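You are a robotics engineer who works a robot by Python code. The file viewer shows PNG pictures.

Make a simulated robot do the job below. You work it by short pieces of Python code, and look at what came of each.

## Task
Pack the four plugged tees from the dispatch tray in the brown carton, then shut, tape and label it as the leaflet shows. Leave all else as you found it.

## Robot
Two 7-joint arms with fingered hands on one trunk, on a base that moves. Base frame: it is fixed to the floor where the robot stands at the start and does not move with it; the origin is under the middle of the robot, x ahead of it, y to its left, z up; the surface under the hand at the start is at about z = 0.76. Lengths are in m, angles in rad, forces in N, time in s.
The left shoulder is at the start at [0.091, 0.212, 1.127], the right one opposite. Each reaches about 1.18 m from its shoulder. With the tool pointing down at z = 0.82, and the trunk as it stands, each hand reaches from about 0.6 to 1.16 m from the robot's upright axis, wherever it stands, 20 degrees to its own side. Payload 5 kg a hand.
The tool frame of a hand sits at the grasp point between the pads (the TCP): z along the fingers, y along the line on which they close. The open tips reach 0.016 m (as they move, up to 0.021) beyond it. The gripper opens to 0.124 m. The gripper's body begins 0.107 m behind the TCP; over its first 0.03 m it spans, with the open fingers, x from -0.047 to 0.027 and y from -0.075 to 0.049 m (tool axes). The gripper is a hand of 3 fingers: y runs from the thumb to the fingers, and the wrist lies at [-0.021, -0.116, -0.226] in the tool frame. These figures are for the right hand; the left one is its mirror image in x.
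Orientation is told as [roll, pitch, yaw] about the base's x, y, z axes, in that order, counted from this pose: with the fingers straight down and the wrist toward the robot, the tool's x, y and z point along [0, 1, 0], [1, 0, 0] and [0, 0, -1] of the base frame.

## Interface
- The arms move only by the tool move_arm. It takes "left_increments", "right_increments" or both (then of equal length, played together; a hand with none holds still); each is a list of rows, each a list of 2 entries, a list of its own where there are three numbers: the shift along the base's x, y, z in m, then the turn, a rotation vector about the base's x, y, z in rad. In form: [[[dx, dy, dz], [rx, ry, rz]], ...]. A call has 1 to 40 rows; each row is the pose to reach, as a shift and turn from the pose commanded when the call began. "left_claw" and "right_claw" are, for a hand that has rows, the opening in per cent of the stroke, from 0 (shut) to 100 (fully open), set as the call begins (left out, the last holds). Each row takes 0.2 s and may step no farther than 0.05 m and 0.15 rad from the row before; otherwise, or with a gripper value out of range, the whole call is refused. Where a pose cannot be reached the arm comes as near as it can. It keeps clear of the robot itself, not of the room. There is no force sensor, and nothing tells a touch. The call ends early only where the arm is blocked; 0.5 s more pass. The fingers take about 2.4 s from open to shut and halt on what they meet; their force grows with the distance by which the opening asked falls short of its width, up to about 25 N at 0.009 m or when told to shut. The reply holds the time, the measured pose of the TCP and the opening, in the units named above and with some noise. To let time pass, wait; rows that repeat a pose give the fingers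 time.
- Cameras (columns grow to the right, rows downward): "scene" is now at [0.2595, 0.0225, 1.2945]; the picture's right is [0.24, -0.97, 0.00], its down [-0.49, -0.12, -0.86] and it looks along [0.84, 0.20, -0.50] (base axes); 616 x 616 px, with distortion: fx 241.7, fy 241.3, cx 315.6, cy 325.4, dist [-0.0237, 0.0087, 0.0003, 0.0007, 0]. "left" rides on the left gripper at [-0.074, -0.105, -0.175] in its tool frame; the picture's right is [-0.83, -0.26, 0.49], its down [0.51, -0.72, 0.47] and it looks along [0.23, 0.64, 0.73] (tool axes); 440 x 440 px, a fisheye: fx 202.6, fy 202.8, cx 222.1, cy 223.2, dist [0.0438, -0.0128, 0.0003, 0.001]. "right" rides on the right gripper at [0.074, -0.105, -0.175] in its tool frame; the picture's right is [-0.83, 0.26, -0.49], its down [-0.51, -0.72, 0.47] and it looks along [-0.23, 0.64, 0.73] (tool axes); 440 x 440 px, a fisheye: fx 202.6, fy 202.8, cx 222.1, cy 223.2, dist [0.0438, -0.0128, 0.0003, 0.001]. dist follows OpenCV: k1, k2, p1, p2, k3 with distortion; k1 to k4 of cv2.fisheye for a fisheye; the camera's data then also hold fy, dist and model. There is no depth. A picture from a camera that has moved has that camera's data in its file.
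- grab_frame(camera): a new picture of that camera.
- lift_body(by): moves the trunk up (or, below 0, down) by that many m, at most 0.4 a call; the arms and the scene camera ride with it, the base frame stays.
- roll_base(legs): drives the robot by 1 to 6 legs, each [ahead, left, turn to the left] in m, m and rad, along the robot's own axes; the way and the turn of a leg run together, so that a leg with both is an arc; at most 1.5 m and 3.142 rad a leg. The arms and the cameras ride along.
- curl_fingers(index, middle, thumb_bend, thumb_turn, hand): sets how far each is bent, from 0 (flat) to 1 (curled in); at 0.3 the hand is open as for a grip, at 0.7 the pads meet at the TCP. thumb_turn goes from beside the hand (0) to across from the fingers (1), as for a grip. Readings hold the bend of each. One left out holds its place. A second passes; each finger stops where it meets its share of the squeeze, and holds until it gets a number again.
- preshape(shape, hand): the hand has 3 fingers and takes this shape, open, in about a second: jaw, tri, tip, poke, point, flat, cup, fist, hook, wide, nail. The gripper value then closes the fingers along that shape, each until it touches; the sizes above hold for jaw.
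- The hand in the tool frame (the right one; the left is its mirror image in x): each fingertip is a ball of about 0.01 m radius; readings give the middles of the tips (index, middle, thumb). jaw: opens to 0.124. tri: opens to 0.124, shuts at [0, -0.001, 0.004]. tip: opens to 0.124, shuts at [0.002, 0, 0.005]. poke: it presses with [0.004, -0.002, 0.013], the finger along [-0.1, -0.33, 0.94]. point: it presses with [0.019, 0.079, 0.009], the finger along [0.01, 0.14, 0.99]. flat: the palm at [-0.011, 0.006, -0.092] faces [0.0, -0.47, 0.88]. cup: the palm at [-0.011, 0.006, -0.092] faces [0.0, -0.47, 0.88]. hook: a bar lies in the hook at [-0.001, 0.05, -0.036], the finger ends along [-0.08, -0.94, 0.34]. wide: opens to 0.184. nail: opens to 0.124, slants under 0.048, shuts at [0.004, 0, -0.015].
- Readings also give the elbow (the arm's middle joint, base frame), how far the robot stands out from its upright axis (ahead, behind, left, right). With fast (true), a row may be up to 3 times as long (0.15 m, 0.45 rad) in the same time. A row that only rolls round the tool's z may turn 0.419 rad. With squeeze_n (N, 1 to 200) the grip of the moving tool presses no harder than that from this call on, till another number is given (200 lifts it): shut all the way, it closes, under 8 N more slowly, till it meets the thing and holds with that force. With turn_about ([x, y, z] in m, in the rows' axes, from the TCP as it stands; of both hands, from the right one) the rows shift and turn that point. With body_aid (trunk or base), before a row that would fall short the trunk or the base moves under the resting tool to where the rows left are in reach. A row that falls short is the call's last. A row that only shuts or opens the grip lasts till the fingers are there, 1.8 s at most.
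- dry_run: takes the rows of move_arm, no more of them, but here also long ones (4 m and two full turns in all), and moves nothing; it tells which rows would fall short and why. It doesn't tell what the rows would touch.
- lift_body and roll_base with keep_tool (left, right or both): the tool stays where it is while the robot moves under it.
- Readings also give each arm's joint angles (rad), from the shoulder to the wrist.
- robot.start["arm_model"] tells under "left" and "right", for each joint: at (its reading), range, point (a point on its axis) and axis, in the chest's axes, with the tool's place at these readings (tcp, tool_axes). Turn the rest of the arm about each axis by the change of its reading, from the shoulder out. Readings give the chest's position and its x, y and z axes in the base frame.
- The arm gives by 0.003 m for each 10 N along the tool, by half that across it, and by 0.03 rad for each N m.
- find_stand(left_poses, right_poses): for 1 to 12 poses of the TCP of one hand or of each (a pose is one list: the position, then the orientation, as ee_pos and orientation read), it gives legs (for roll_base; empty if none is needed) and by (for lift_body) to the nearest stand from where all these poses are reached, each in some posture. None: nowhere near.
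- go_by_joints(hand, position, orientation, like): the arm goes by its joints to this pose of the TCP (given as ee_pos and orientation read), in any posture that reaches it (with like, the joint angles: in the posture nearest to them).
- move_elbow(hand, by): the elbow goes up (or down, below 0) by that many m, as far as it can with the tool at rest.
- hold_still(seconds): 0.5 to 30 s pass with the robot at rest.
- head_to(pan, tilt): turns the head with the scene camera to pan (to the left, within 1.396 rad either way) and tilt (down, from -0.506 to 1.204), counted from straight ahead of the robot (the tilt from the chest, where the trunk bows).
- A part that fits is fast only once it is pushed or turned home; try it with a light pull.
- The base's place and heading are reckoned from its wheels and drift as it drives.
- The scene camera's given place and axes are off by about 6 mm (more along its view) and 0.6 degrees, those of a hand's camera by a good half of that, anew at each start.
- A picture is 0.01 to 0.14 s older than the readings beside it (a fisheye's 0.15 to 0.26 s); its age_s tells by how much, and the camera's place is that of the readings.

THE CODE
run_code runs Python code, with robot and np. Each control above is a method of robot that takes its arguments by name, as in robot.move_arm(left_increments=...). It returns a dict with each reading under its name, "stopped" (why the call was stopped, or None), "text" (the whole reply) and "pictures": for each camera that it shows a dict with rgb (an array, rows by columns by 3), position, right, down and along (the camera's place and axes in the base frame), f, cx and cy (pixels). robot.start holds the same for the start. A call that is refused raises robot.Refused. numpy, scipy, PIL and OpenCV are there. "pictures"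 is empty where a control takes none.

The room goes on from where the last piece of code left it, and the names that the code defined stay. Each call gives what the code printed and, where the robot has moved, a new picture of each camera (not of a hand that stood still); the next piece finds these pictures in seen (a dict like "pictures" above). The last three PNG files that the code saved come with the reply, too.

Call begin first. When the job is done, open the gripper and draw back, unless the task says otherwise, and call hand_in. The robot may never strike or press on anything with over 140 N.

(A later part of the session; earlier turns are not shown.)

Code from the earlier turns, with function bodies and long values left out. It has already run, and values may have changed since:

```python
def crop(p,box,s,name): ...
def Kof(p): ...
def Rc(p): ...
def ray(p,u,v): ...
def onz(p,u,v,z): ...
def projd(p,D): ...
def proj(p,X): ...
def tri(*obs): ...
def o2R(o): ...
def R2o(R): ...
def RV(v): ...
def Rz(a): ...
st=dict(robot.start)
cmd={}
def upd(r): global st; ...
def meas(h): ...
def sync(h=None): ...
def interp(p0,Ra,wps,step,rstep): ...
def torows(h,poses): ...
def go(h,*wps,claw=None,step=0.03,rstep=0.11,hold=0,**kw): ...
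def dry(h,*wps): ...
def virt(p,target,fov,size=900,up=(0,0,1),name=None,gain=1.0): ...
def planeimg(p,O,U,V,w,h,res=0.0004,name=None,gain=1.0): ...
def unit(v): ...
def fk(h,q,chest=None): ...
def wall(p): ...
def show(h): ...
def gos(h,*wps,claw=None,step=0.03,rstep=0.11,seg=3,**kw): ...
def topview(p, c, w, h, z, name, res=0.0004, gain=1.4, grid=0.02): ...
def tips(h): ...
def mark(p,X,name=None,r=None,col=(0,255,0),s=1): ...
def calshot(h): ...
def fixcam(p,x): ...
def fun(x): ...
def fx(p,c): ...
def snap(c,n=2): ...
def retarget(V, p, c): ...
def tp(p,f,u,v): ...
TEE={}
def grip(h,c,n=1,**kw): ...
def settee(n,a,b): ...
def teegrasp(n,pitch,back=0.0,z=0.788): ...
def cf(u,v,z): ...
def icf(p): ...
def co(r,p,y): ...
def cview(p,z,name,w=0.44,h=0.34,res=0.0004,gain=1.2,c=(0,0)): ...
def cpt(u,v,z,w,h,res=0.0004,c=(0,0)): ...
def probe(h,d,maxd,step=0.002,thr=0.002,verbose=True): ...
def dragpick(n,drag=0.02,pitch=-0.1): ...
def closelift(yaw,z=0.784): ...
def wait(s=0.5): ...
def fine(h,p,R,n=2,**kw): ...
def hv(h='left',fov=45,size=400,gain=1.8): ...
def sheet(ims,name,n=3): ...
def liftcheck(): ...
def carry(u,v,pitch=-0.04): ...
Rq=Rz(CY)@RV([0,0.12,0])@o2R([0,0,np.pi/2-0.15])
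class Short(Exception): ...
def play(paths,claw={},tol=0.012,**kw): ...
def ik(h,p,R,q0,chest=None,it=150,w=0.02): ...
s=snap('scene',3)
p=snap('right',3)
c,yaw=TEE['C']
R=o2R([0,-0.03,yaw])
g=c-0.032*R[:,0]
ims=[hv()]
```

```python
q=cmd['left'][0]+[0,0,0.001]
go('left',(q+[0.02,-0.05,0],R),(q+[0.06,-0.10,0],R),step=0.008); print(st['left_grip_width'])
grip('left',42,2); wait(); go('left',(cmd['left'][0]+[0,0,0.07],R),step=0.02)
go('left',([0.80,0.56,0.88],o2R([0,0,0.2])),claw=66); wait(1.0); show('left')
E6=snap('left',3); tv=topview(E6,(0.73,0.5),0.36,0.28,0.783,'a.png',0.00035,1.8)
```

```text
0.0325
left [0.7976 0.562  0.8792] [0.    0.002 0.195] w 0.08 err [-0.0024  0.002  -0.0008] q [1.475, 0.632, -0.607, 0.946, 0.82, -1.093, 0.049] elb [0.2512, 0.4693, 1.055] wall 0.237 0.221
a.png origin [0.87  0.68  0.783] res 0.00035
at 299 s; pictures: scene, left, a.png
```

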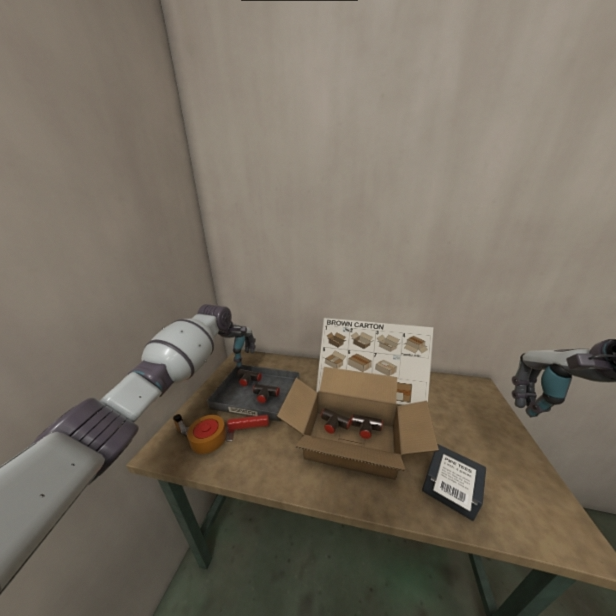

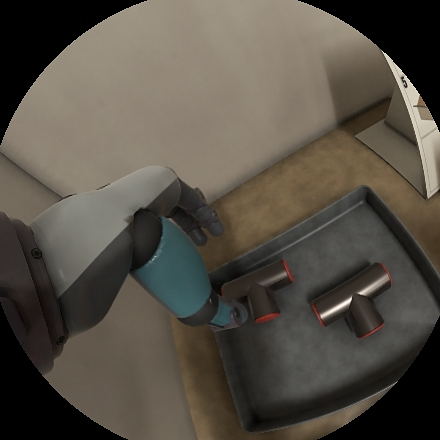

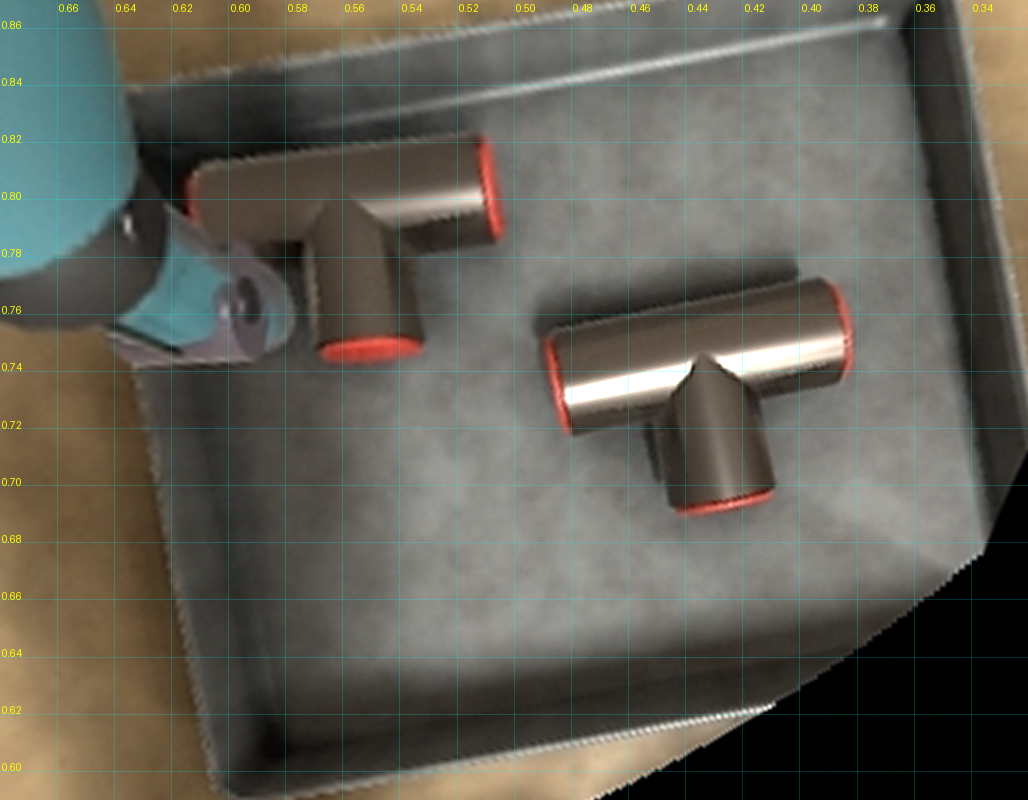

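```python
settee('C',(559,386),(840,328)); settee('A',(200,222),(491,188))
def pick(n):
    g,Rg=teegrasp(n,-0.03,-0.002,z=0.784)
    sync(); go('left',(g+[0,0,0.06],Rg),claw=66,hold=2); fine('left',g+[0,0,0.035],Rg)
    go('left',(cmd['left'][0]-[0,0,0.035],Rg),step=0.008,hold=2); show('left'); ims.append(hv())
    grip('left',0,1); wait(2.0); print(st['left_grip_width'],st['left_fingertips']); ims.append(hv())
    go('left',(cmd['left'][0]+[0,0,0.012],None),step=0.002); wait()
ims=[]; pick('C')
if liftcheck(): carry(-0.028,-0.074,0.10)
sheet(ims,'a.png',3)
```

```text
C (array([0.745 , 0.4352, 0.783 ]), np.float64(0.20354722524342284)) 0.100423167147825
A (array([0.7983, 0.5591, 0.783 ]), np.float64(0.11631113755753955)) 0.10254283251402813
left [0.7295 0.4316 0.7843] [-0.005 -0.034  0.201] w 0.08 err [ 0.0007 -0.0004  0.0008] q [1.173, 0.691, -0.635, 1.391, 0.641, -1.065, 0.421] elb [0.1642, 0.4747, 0.9727] wall 0.216 0.338
0.064 [[-0.0093, 0.0429, 0.0055], [0.0158, 0.0425, 0.0054], [-0.0001, -0.0419, 0.0046]]
0.0635
0.0636
left [ 0.6456 -0.0092  0.9641] [0.002 0.101 0.152] w 0.0631 err [-0.0003 -0.0007 -0.0009] q [1.403, 0.258, -0.883, 1.829, 0.49, -1.85, 0.942] elb [0.32, 0.3081, 0.985] wall 0.409 0.754
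at 322 s; pictures: scene, left, a.png
```

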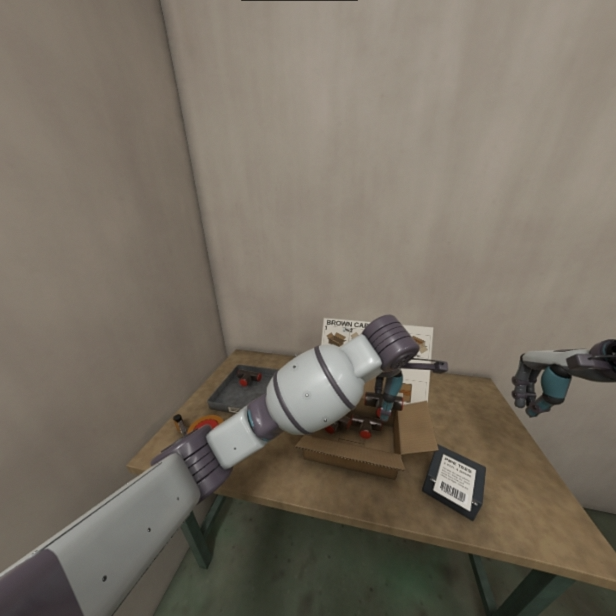

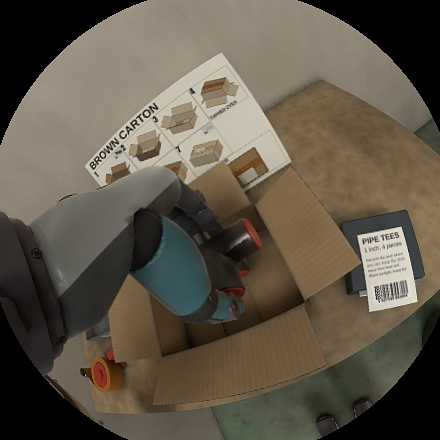

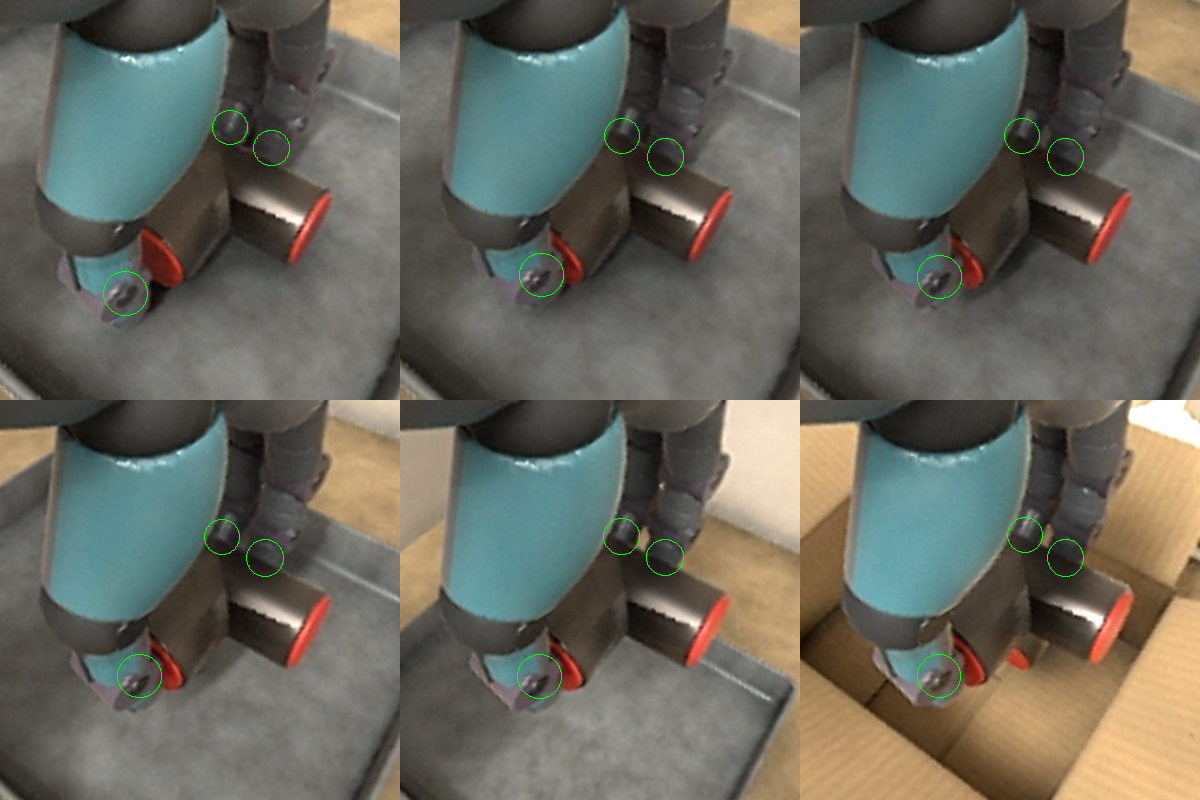

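```python
upd(robot.move_elbow(hand='left',by=0.05))
def place(u,v,pitch=0.12):
    Rp=co(0,pitch,0)
    go('left',(cf(u,v,0.84),Rp),step=0.02,hold=1); show('left'); ims.append(hv())
    go('left',(cf(u,v,0.797),Rp),step=0.008,hold=2); show('left')
    go('left',(cf(u,v,0.790),Rp),step=0.003,hold=2); show('left'); ims.append(hv())
    print(grip('left',58,3)); wait(); ims.append(hv())
    go('left',(cf(u,v,0.83),Rp),(cf(u+0.01,v,0.90),Rp),step=0.012)
ims=[]; place(-0.026,-0.078); sheet(ims,'b.png')
go('left',(cf(0.03,0.11,0.96),co(0,0.1,-0.2)),step=0.03); wait(1.0); show('left')
pb=snap('left',3); cview(pb,0.785,'a.png',0.32,0.24,gain=1.8); cview(pb,0.862,'c.png',gain=1.2);
```

```text
left [ 0.6467 -0.012   0.8397] [0.005 0.125 0.153] w 0.0631 err [-0.0018  0.0001 -0.0003] q [1.391, 0.346, -1.114, 1.747, 0.517, -1.609, 1.073] elb [0.2968, 0.3412, 0.9784] wall 0.372 0.758
left [ 0.6483 -0.0144  0.7982] [0.005 0.12  0.147] w 0.063 err [-0.0002 -0.0023  0.0012] q [1.346, 0.344, -1.133, 1.709, 0.469, -1.545, 1.068] elb [0.287, 0.3374, 0.9607] wall 0.373 0.758
left [ 0.6477 -0.0154  0.7915] [0.005 0.114 0.145] w 0.063 err [-0.0008 -0.0033  0.0015] q [1.346, 0.344, -1.147, 1.702, 0.464, -1.527, 1.073] elb [0.2868, 0.3389, 0.9613] wall 0.374 0.760
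0.0704
left [0.6738 0.1805 0.9604] [ 0.     0.102 -0.046] w 0.0731 err [-0.002  -0.0016  0.0004] q [1.492, 0.639, -0.915, 1.773, 0.845, -1.501, 0.644] elb [0.2532, 0.464, 1.0521] wall 0.241 0.552
at 336 s; pictures: scene, left, b.png, a.png, c.png
```

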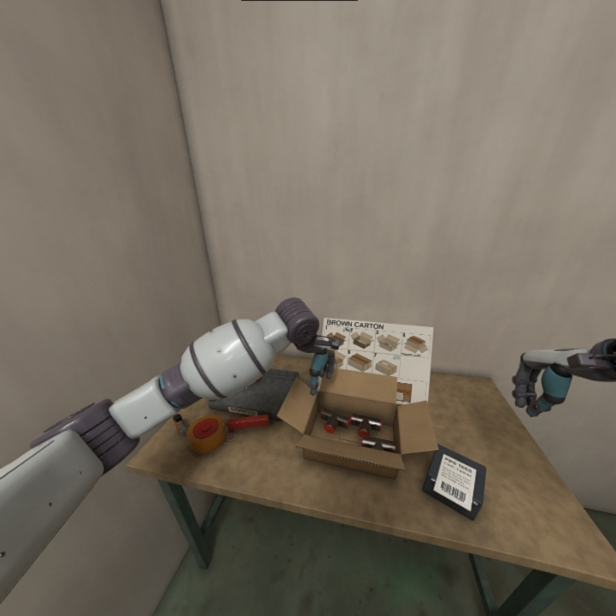

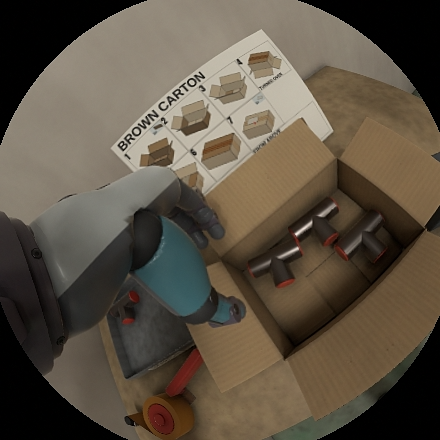

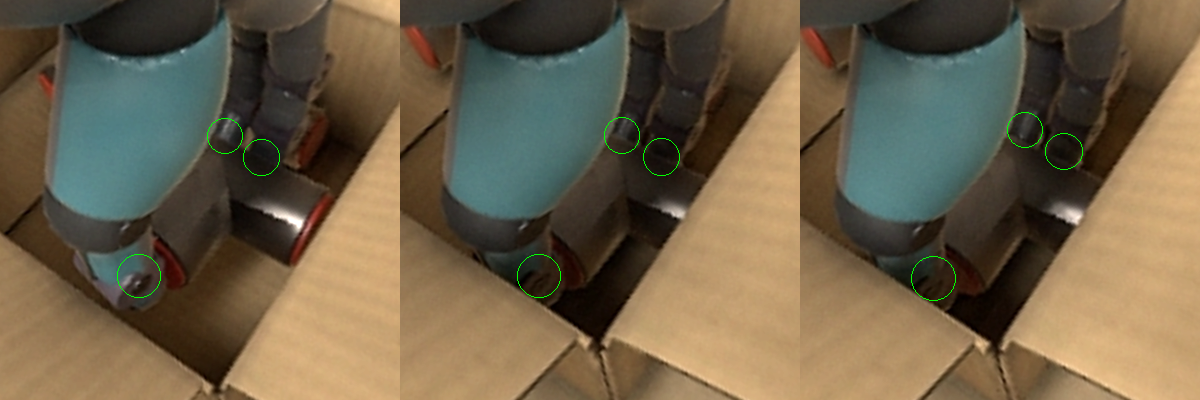

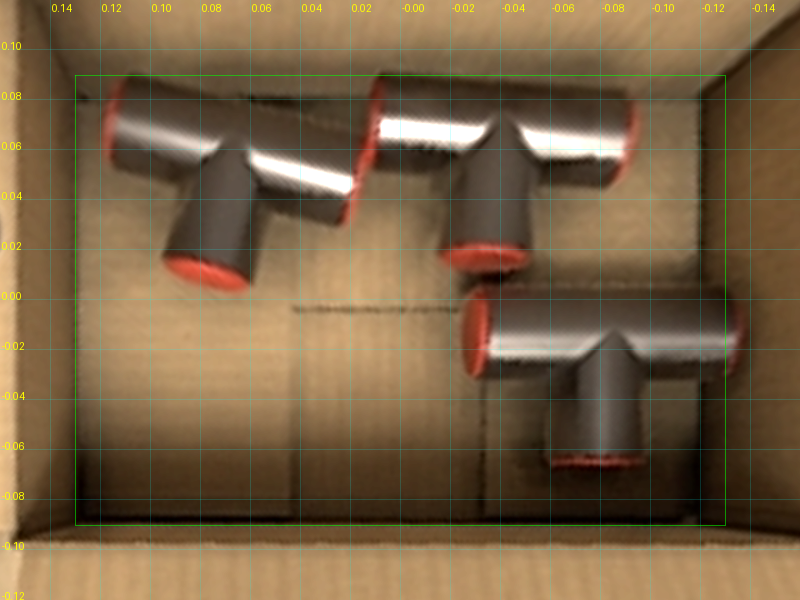

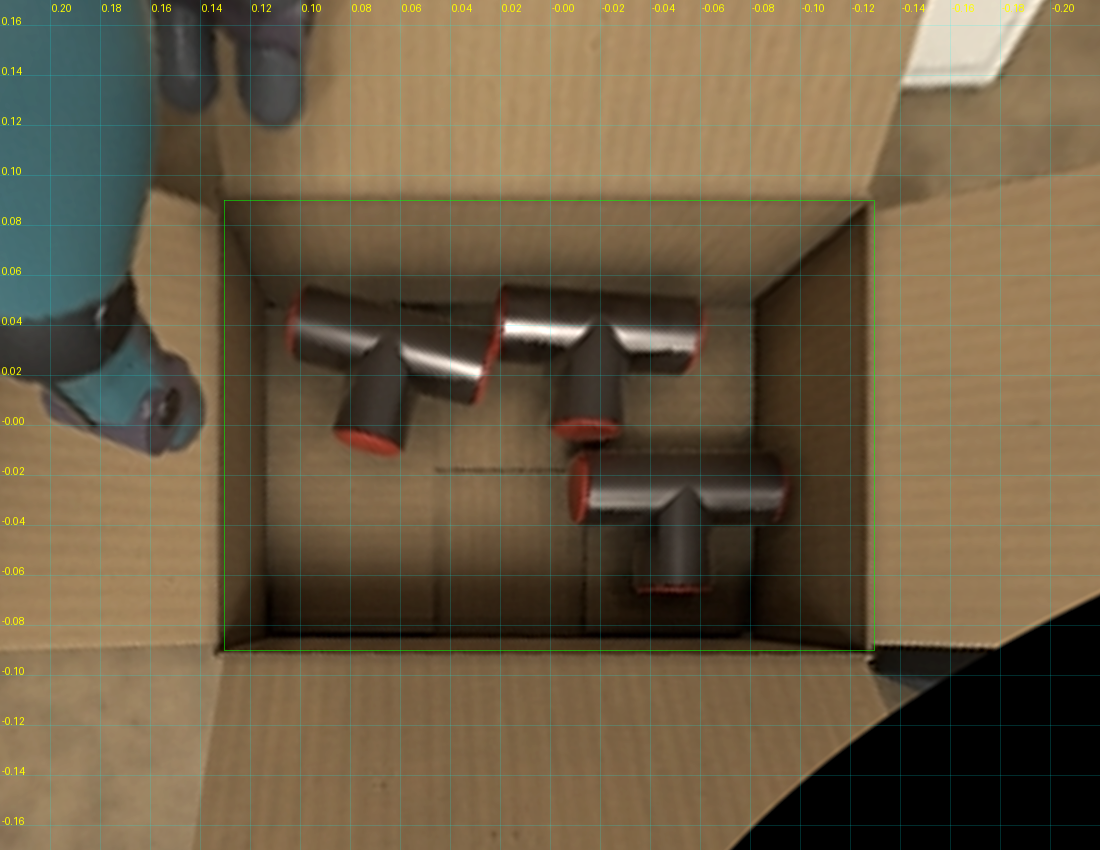

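```python
upd(robot.move_elbow(hand='left',by=-0.07)); sync()
c,yaw=TEE['A']; R=o2R([0,-0.12,yaw]); e=np.array([np.cos(yaw),np.sin(yaw),0])
gos('left',([0.74,0.45,0.97],R),([0.78,0.55,0.87],R),claw=75,seg=5); wait()
ft=np.array(st['left_fingertips'])[:2].mean(0)*[0,1,1]
tip=c+0.025*e; tip[2]=0.797; g=tip-R@ft-0.004*R[:,0]
fine('left',g+[0,0,0.025],R); go('left',(cmd['left'][0]-[0,0,0.025],R),step=0.006,hold=1); show('left'); A=hv()
go('left',(cmd['left'][0]-0.04*e,R),step=0.005); B=hv()
go('left',(cmd['left'][0]+0.004*e+[0,0,0.05],R),step=0.015)
go('left',([0.78,0.60,0.88],o2R([0,0,0.2])),claw=66); wait(1.0); show('left')
E7=snap('left',3); tv=topview(E7,(0.73,0.5),0.36,0.28,0.783,'a.png',0.00035,1.8); sheet([A,B],'b.png',2)
```

```text
left [0.7671 0.5511 0.7961] [ 0.01  -0.121  0.113] w 0.0939 err [-0.0004 -0.0003  0.0011] q [1.225, 0.642, -0.449, 1.096, 0.785, -0.922, -0.04] elb [0.1892, 0.4629, 0.982] wall 0.229 0.219
left [0.7796 0.5976 0.8812] [ 0.011 -0.004  0.199] w 0.0827 err [-0.0004 -0.0024  0.0012] q [1.433, 0.632, -0.478, 0.939, 0.771, -1.117, -0.037] elb [0.2436, 0.4695, 1.0446] wall 0.235 0.187
a.png origin [0.87  0.68  0.783] res 0.00035
at 349 s; pictures: scene, left, a.png, b.png
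```

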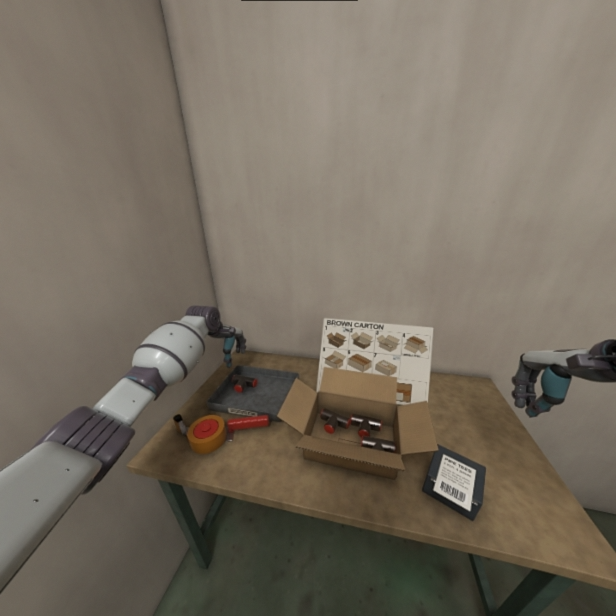

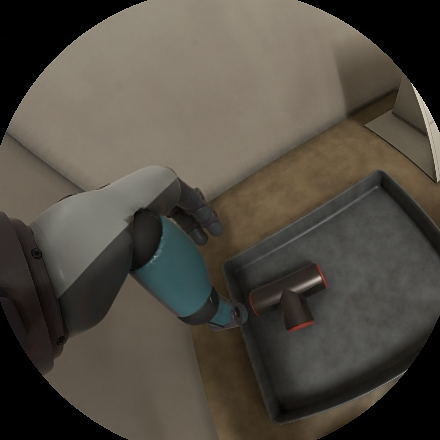

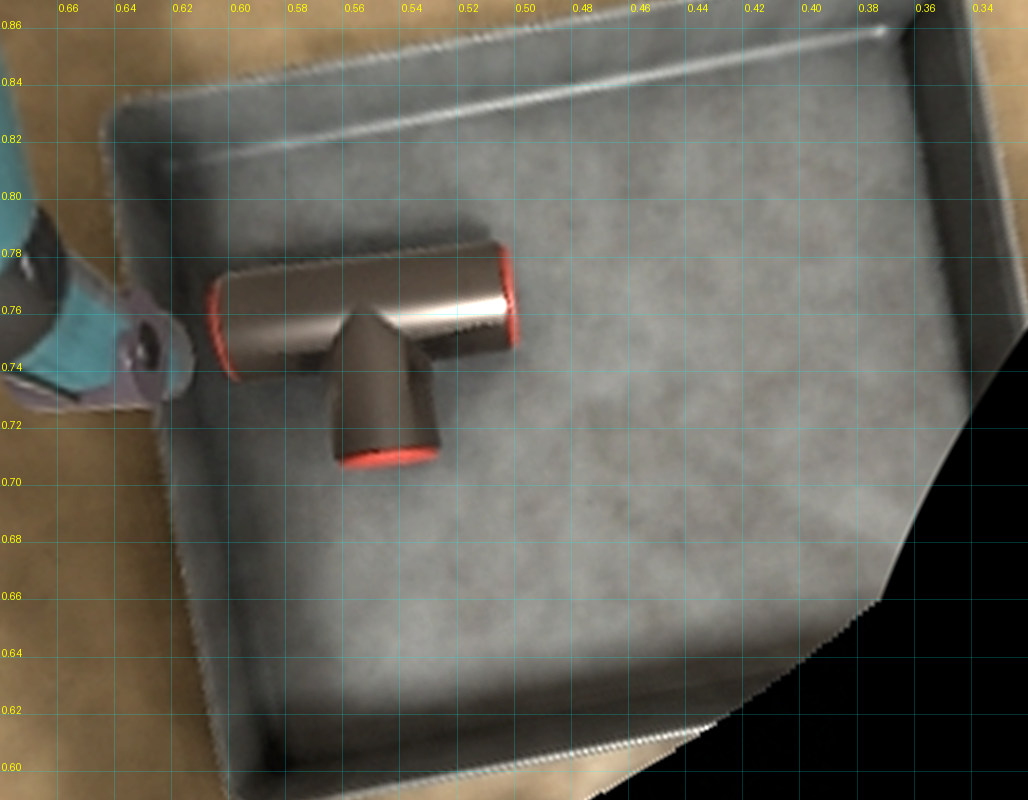

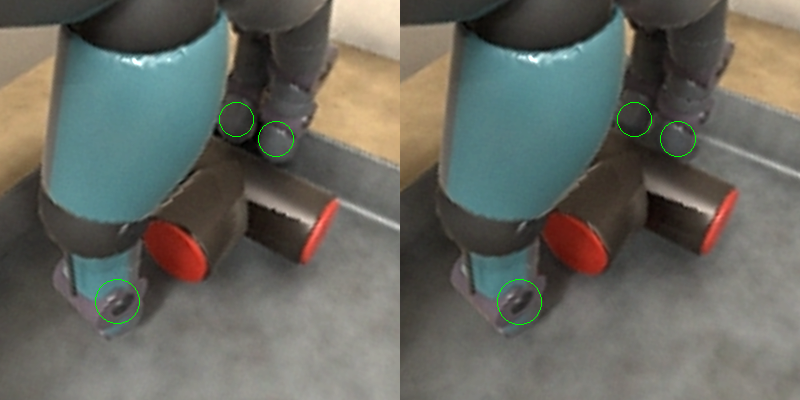

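```python
settee('A',(225,329),(511,295))
ims=[]; pick('A')
if liftcheck(): carry(-0.030,0.031,0.10)
sheet(ims,'a.png',3)
```

```text
A (array([0.7608, 0.5512, 0.783 ]), np.float64(0.1183257825055333)) 0.10080486099390244
left [0.7455 0.5497 0.7849] [-0.001 -0.028  0.116] w 0.0827 err [-0.0006  0.0013  0.0009] q [1.223, 0.648, -0.452, 1.093, 0.798, -1.009, -0.037] elb [0.1901, 0.4679, 0.9815] wall 0.228 0.216
0.0634 [[-0.0091, 0.0401, 0.0041], [0.0158, 0.0411, 0.0046], [-0.0004, -0.0433, 0.0043]]
0.0626
0.0626
left [0.6276 0.0934 0.9649] [-0.004  0.096  0.148] w 0.0626 err [-0.0006 -0.0017 -0.0001] q [1.3, 0.391, -0.719, 1.929, 0.513, -1.845, 0.803] elb [0.2704, 0.3655, 0.9587] wall 0.343 0.648
at 371 s; pictures: scene, left, a.png
```

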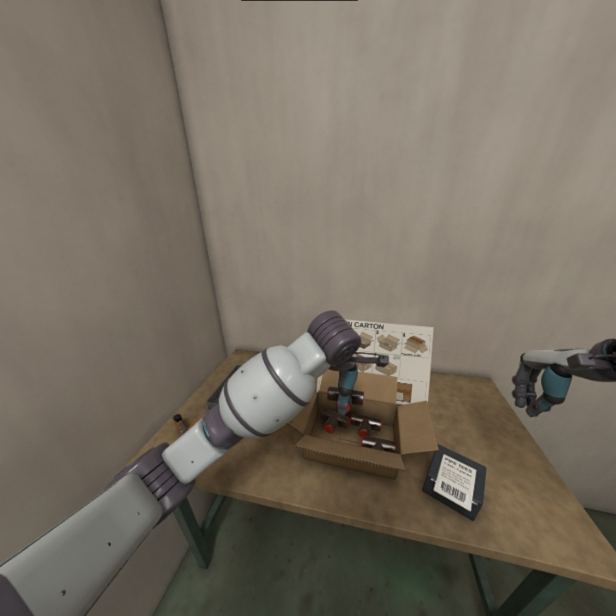

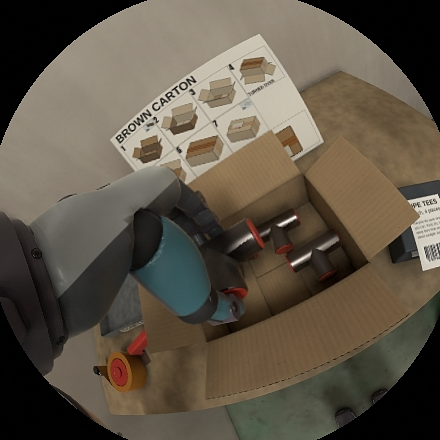

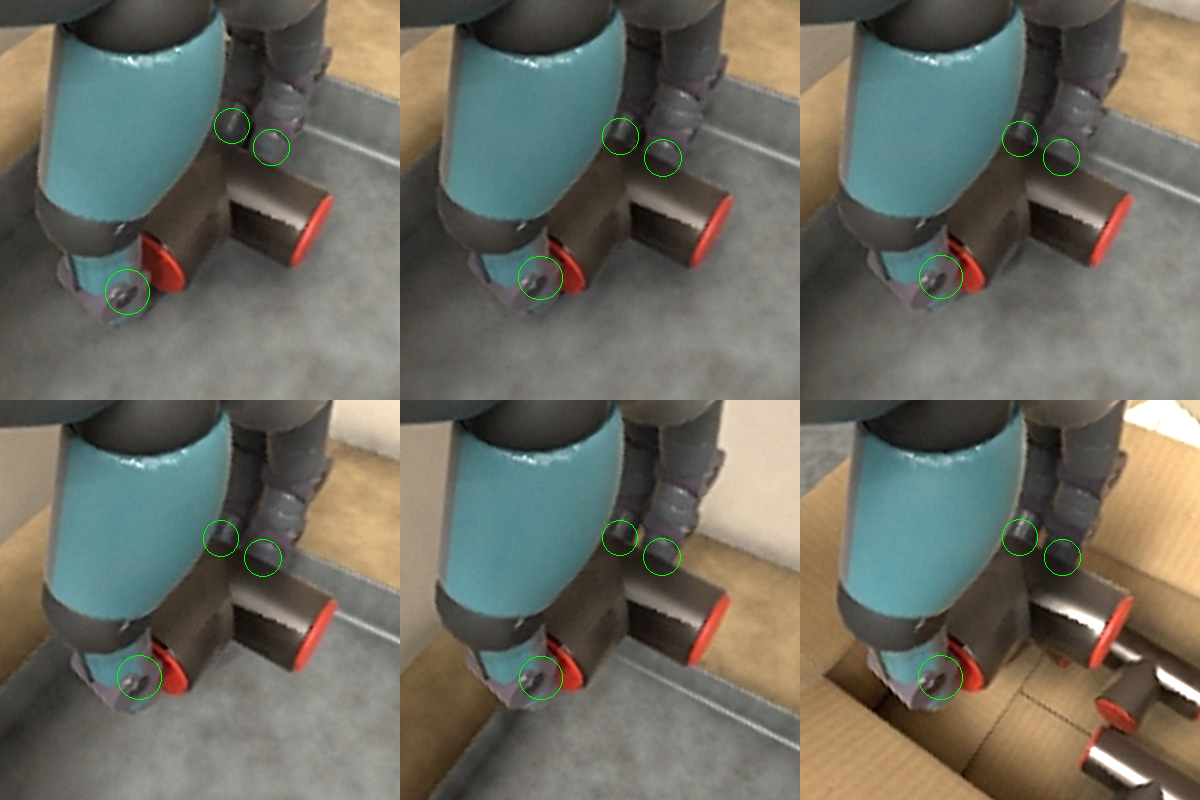

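```python
upd(robot.move_elbow(hand='left',by=0.07))
ims=[]; place(-0.029,0.032); sheet(ims,'b.png')
go('left',(cf(0.03,0.11,0.96),co(0,0.1,-0.2)),step=0.03,claw=3); wait(1.5); show('left')
pb=snap('left',3); cview(pb,0.785,'a.png',0.32,0.24,gain=1.8); cview(pb,0.862,'c.png',gain=1.2);
```

```text
left [0.63   0.0956 0.8404] [-0.001  0.12   0.148] w 0.0621 err [ 0.0009 -0.0006  0.0004] q [1.351, 0.548, -1.047, 1.85, 0.588, -1.536, 0.997] elb [0.2481, 0.4229, 0.9904] wall 0.282 0.647
left [0.6309 0.0931 0.7993] [-0.001  0.117  0.144] w 0.0623 err [ 0.0018 -0.0031  0.0023] q [1.311, 0.546, -1.073, 1.812, 0.545, -1.47, 0.998] elb [0.2367, 0.421, 0.9765] wall 0.283 0.648
left [0.6302 0.093  0.7966] [0.001 0.103 0.147] w 0.062 err [ 0.0011 -0.0032  0.0066] q [1.304, 0.545, -1.079, 1.812, 0.524, -1.461, 1.005] elb [0.2337, 0.4168, 0.9709] wall 0.282 0.648
0.0744
left [0.6775 0.1825 0.9599] [-0.002  0.103 -0.051] w 0.0034 err [ 0.0017  0.0004 -0.0001] q [1.499, 0.641, -0.927, 1.766, 0.853, -1.491, 0.642] elb [0.2579, 0.467, 1.0549] wall 0.241 0.552
at 385 s; pictures: scene, left, b.png, a.png, c.png
```

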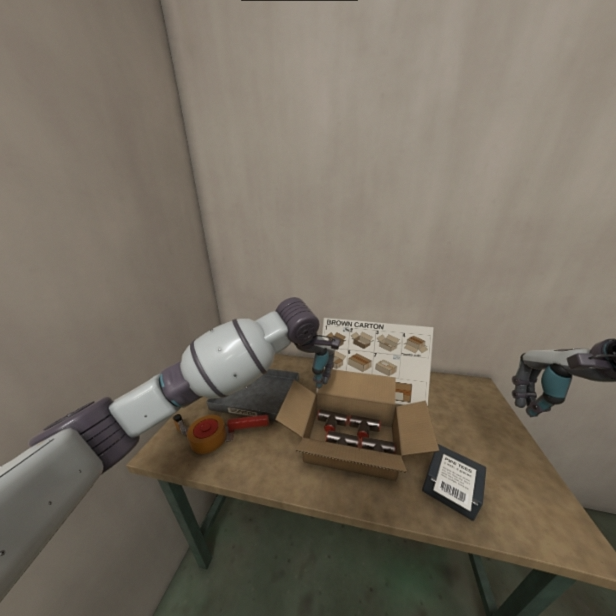

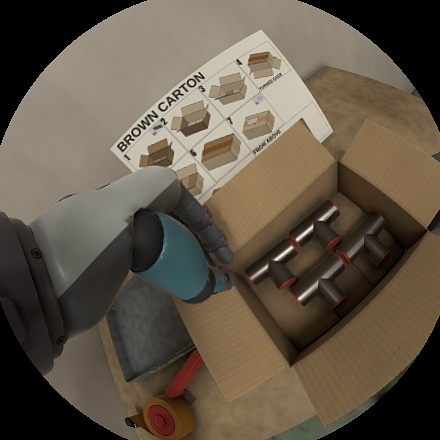

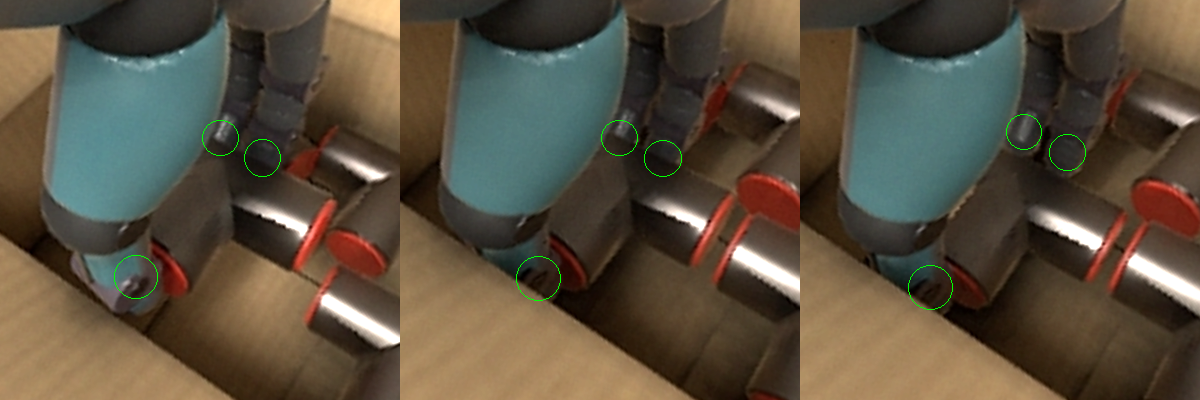

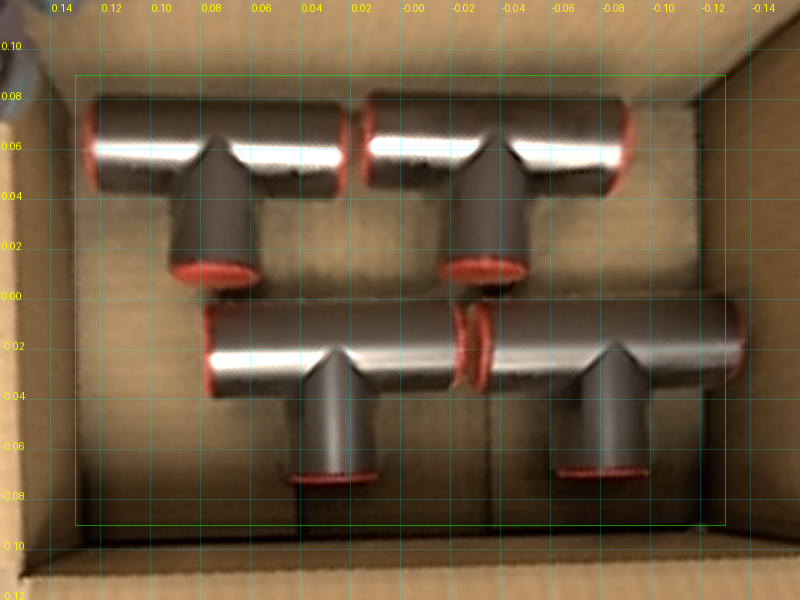

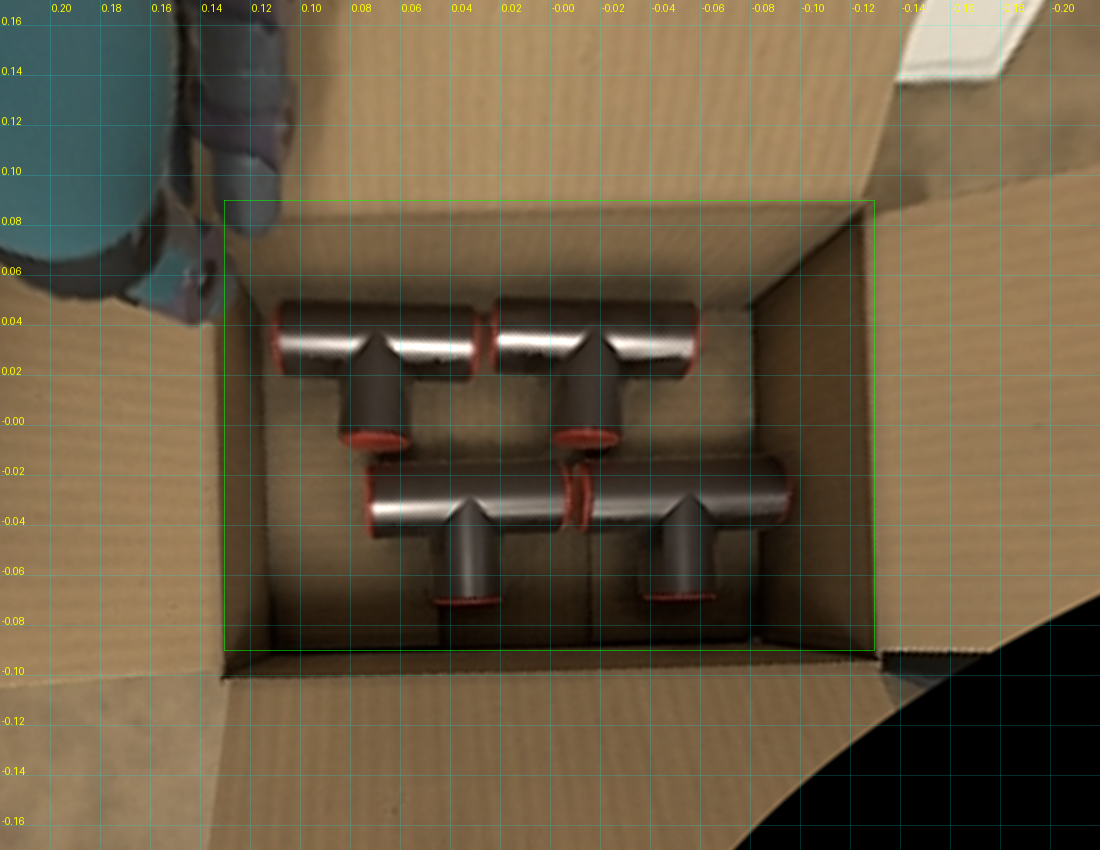

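```python
CC=cf(-0.006,0.001,0); CY=0.178
def shortpose(s,phi,r,roll,off=0.02,u=0.0):
    a=np.radians(phi); return cf(u,s*(0.132+r*np.cos(a)+off*np.sin(a)),0.862+r*np.sin(a)-off*np.cos(a)),co(-s*roll,-0.1,0)
def sview(name=None,size=600,fov=42,z=0.85,c=(0,0),n=1,gain=1.3):
    s=snap('scene',n); return virt(s,cf(c[0],c[1],z),fov,size,name=name,gain=gain)['rgb']
upd(robot.move_elbow(hand='left',by=-0.08)); sync()
gos('left',(cf(0,0.27,0.98),co(-0.9,-0.1,0)),shortpose(1,25,0.135,0.9),seg=4); show('left'); ims=[sview()]
go('left',shortpose(1,28,0.07,0.9),step=0.015); ims.append(sview())
go('left',*[shortpose(1,a,0.065,0.9) for a in range(35,91,8)],step=0.02); ims.append(sview()); show('left')
sheet(ims,'a.png',2)
```

```text
left [0.6089 0.3252 0.9007] [-0.898 -0.104  0.183] w 0.0037 err [-0.001  -0.0024 -0.0002] q [0.719, 0.593, 0.014, 1.738, 1.319, -1.068, 0.323] elb [0.034, 0.4325, 0.8683] wall 0.237 0.252
left [0.6267 0.2247 0.9235] [-0.897 -0.102  0.182] w 0.0033 err [-0.0015 -0.0015 -0.0006] q [0.763, 0.503, -0.093, 1.861, 1.117, -1.068, 0.522] elb [0.0633, 0.399, 0.853] wall 0.277 0.355
at 393 s; pictures: scene, left, a.png
```

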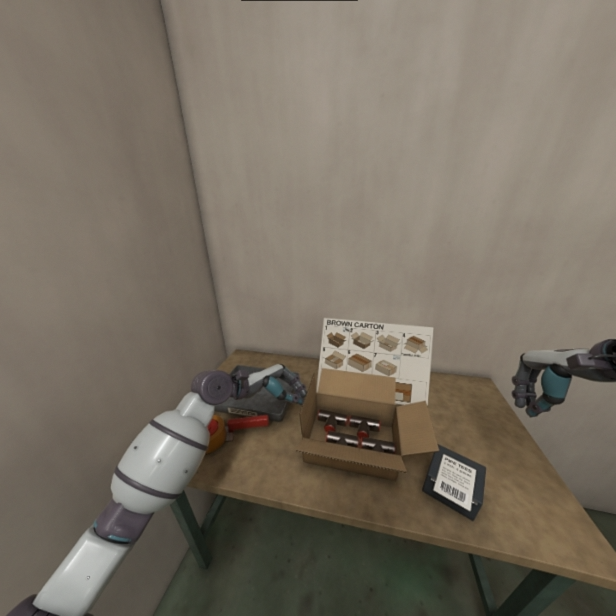

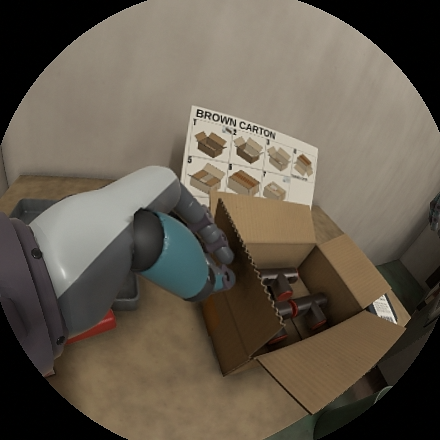

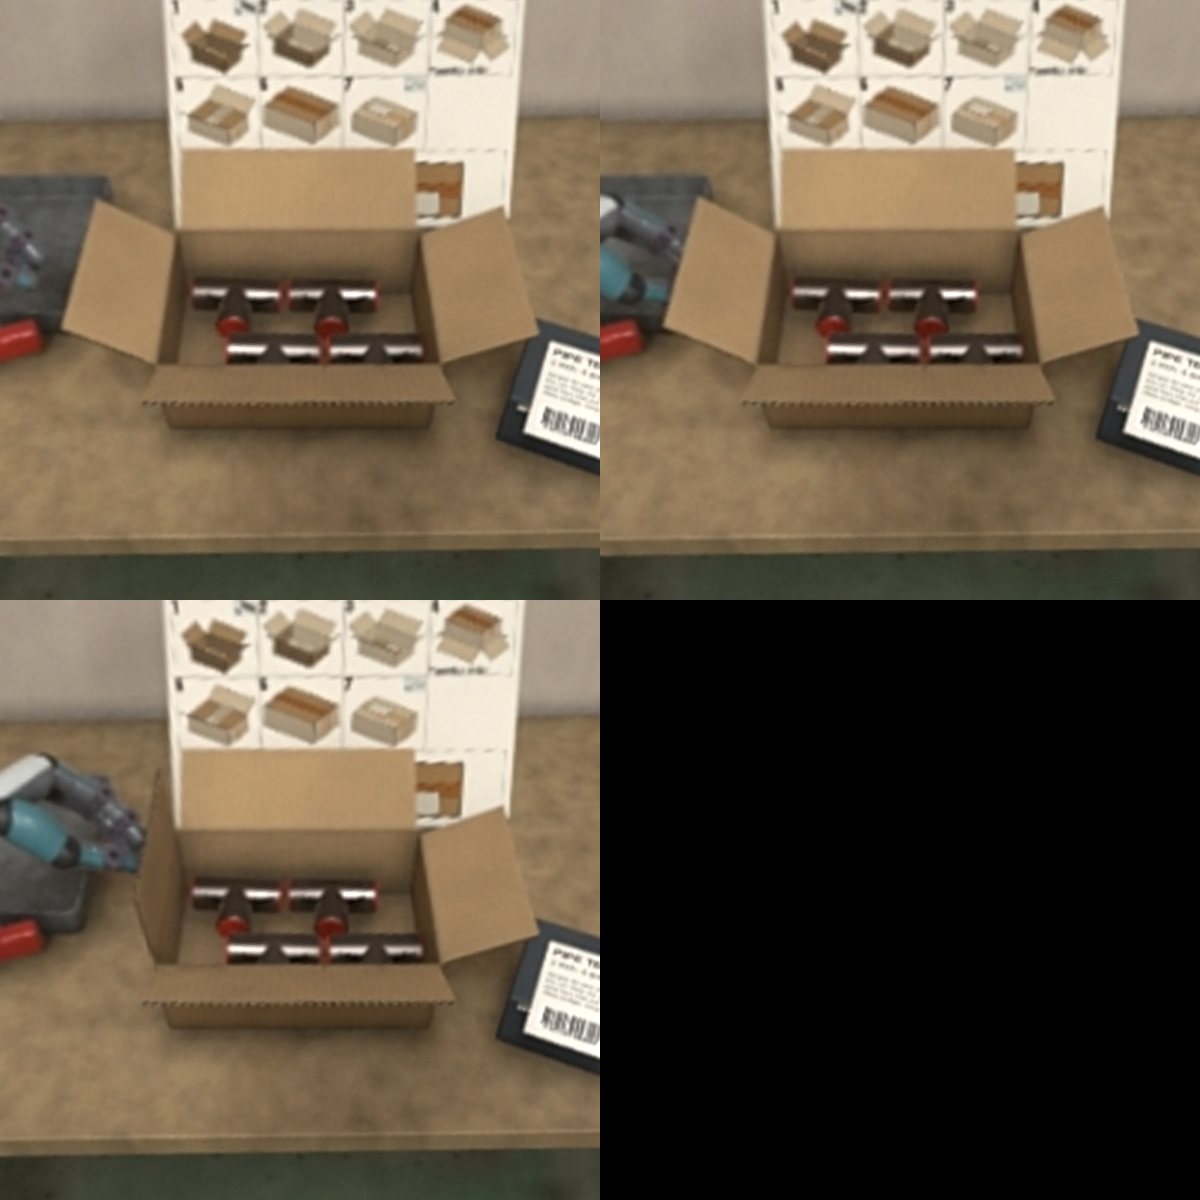

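```python
upd(robot.move_elbow(hand='left',by=0.08))
def foldpath(s,a0,a1): return [shortpose(s,a,0.062,np.interp(a,[90,180],[0.9,0.25]),off=np.interp(a,[90,180],[0.02,0.017])) for a in np.linspace(a0,a1,int(abs(a1-a0)/7)+1)]
go('left',*foldpath(1,95,180),step=0.02); ims=[sview()]; show('left')
go('left',*foldpath(1,185,208),step=0.02); wait(1.0); ims.append(sview()); show('left')
go('left',*foldpath(1,200,150),(cf(0,0.1,0.99),co(-0.25,-0.1,0)),step=0.02); wait(1.0); ims.append(sview())
sheet(ims,'a.png',2)
```

```text
left [0.6431 0.1367 0.8802] [-0.245 -0.105  0.172] w 0.0036 err [-0.001  -0.0012  0.0012] q [1.091, 0.602, -0.714, 1.969, 0.483, -1.307, 0.925] elb [0.1601, 0.4363, 0.9318] wall 0.254 0.558
left [0.6418 0.1346 0.8497] [-0.245 -0.105  0.172] w 0.0054 err [-0.0024 -0.0026  0.0018] q [1.059, 0.604, -0.737, 1.944, 0.45, -1.251, 0.932] elb [0.1497, 0.4363, 0.9203] wall 0.253 0.559
at 404 s; pictures: scene, left, a.png
```

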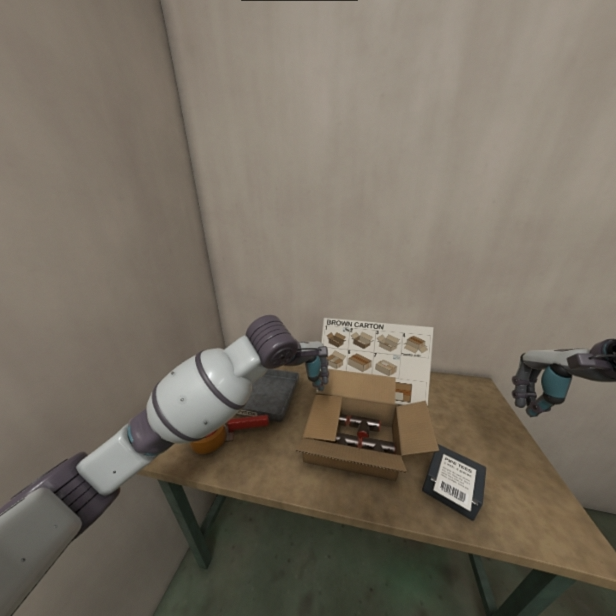

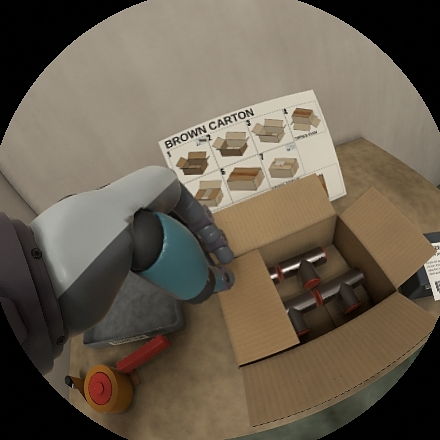

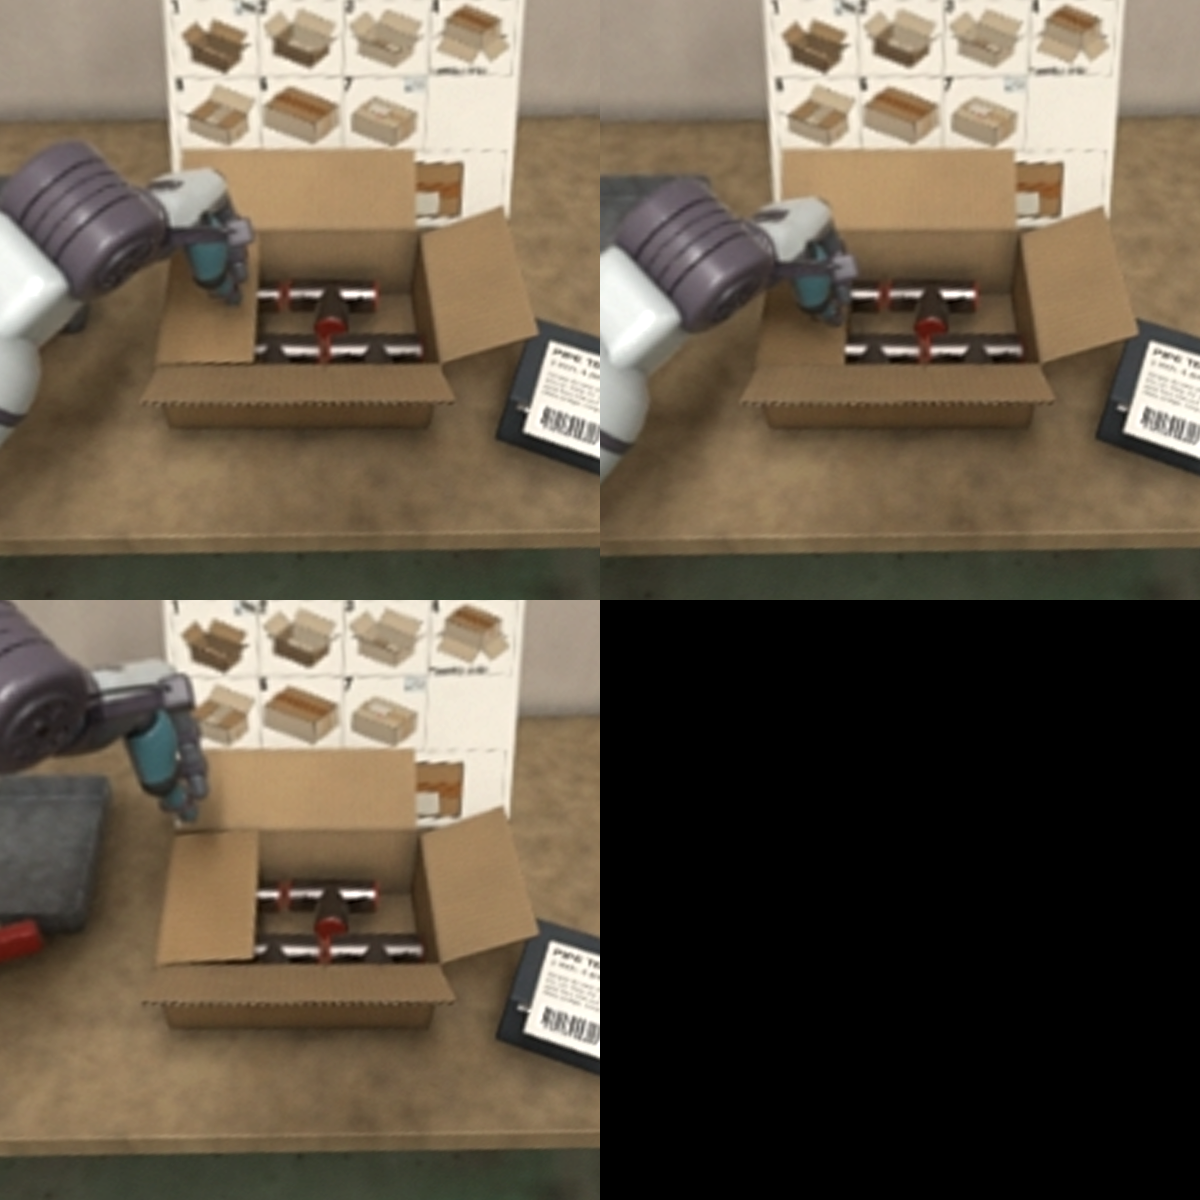

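```python
gos('left',([0.64,0.42,1.02],o2R([0,0,0.2])),seg=5)
sync(); go('right',(cf(0,-0.28,0.98),co(0.9,-0.1,0)),shortpose(-1,18,0.135,0.9),rstep=0.1); show('right'); ims=[sview()]
go('right',shortpose(-1,20,0.07,0.9),step=0.015)
go('right',*[shortpose(-1,a,0.065,0.9) for a in range(27,92,8)],step=0.02); ims.append(sview()); show('right')
go('right',*foldpath(-1,95,208),step=0.02); wait(1.0); ims.append(sview()); show('right')
go('right',*foldpath(-1,200,150),(cf(0,-0.1,0.99),co(0.25,-0.1,0)),step=0.02); go('right',(cf(0.0,-0.2,1.0),co(0,-0.1,0.3))); wait(1.0); ims.append(sview())
sheet(ims,'a.png',2)
```

```text
elbow near wall [0.135, 0.5476, 1.0642] 0.13916712000000006
right [ 0.7034 -0.195   0.8876] [ 0.895 -0.099  0.18 ] w 0.0039 err [-0.0003 -0.0016  0.0029] q [1.511, 1.192, -1.436, 1.742, 2.183, -0.222, 0.101] elb [0.2874, -0.6649, 1.1436] 
right [ 0.6827 -0.0809  0.9269] [ 0.895 -0.101  0.18 ] w 0.0049 err [-0.0005 -0.0014 -0.0004] q [2.262, 0.963, -2.327, 1.883, 2.232, 0.169, 0.386] elb [0.3809, -0.594, 1.2822] 
['right hand out of reach, approached as far as the arm can: row 6 (row 6: joint 3, 5 at its end (1 is at the shoulder); short by 0.008 m and 0.07 rad)']
OFF [('right', array([ 0.0065, -0.0441,  0.074 ]), np.float64(0.425))]
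right [ 0.6752 -0.0433  0.9219] [ 0.674 -0.106  0.185] w 0.0042 err [0. 0. 0.] q [2.471, 0.73, -2.571, 1.948, 2.84, 0.328, -0.105] elb [0.4231, -0.5109, 1.3706] 
Traceback (most recent call last):
  File "code54", line 6, in <module>
    go('right',*foldpath(-1,95,208),step=0.02); wait(1.0); ims.append(sview()); show('right')
    ~~^^^^^^^^^^^^^^^^^^^^^^^^^^^^^^^^^^^^^^^^
  File "code3", line 54, in go
    return play({h:ps},{h:claw},**kw)
  File "code41", line 25, in play
    raise Short()
Short
at 416 s; pictures: scene, right, left
```

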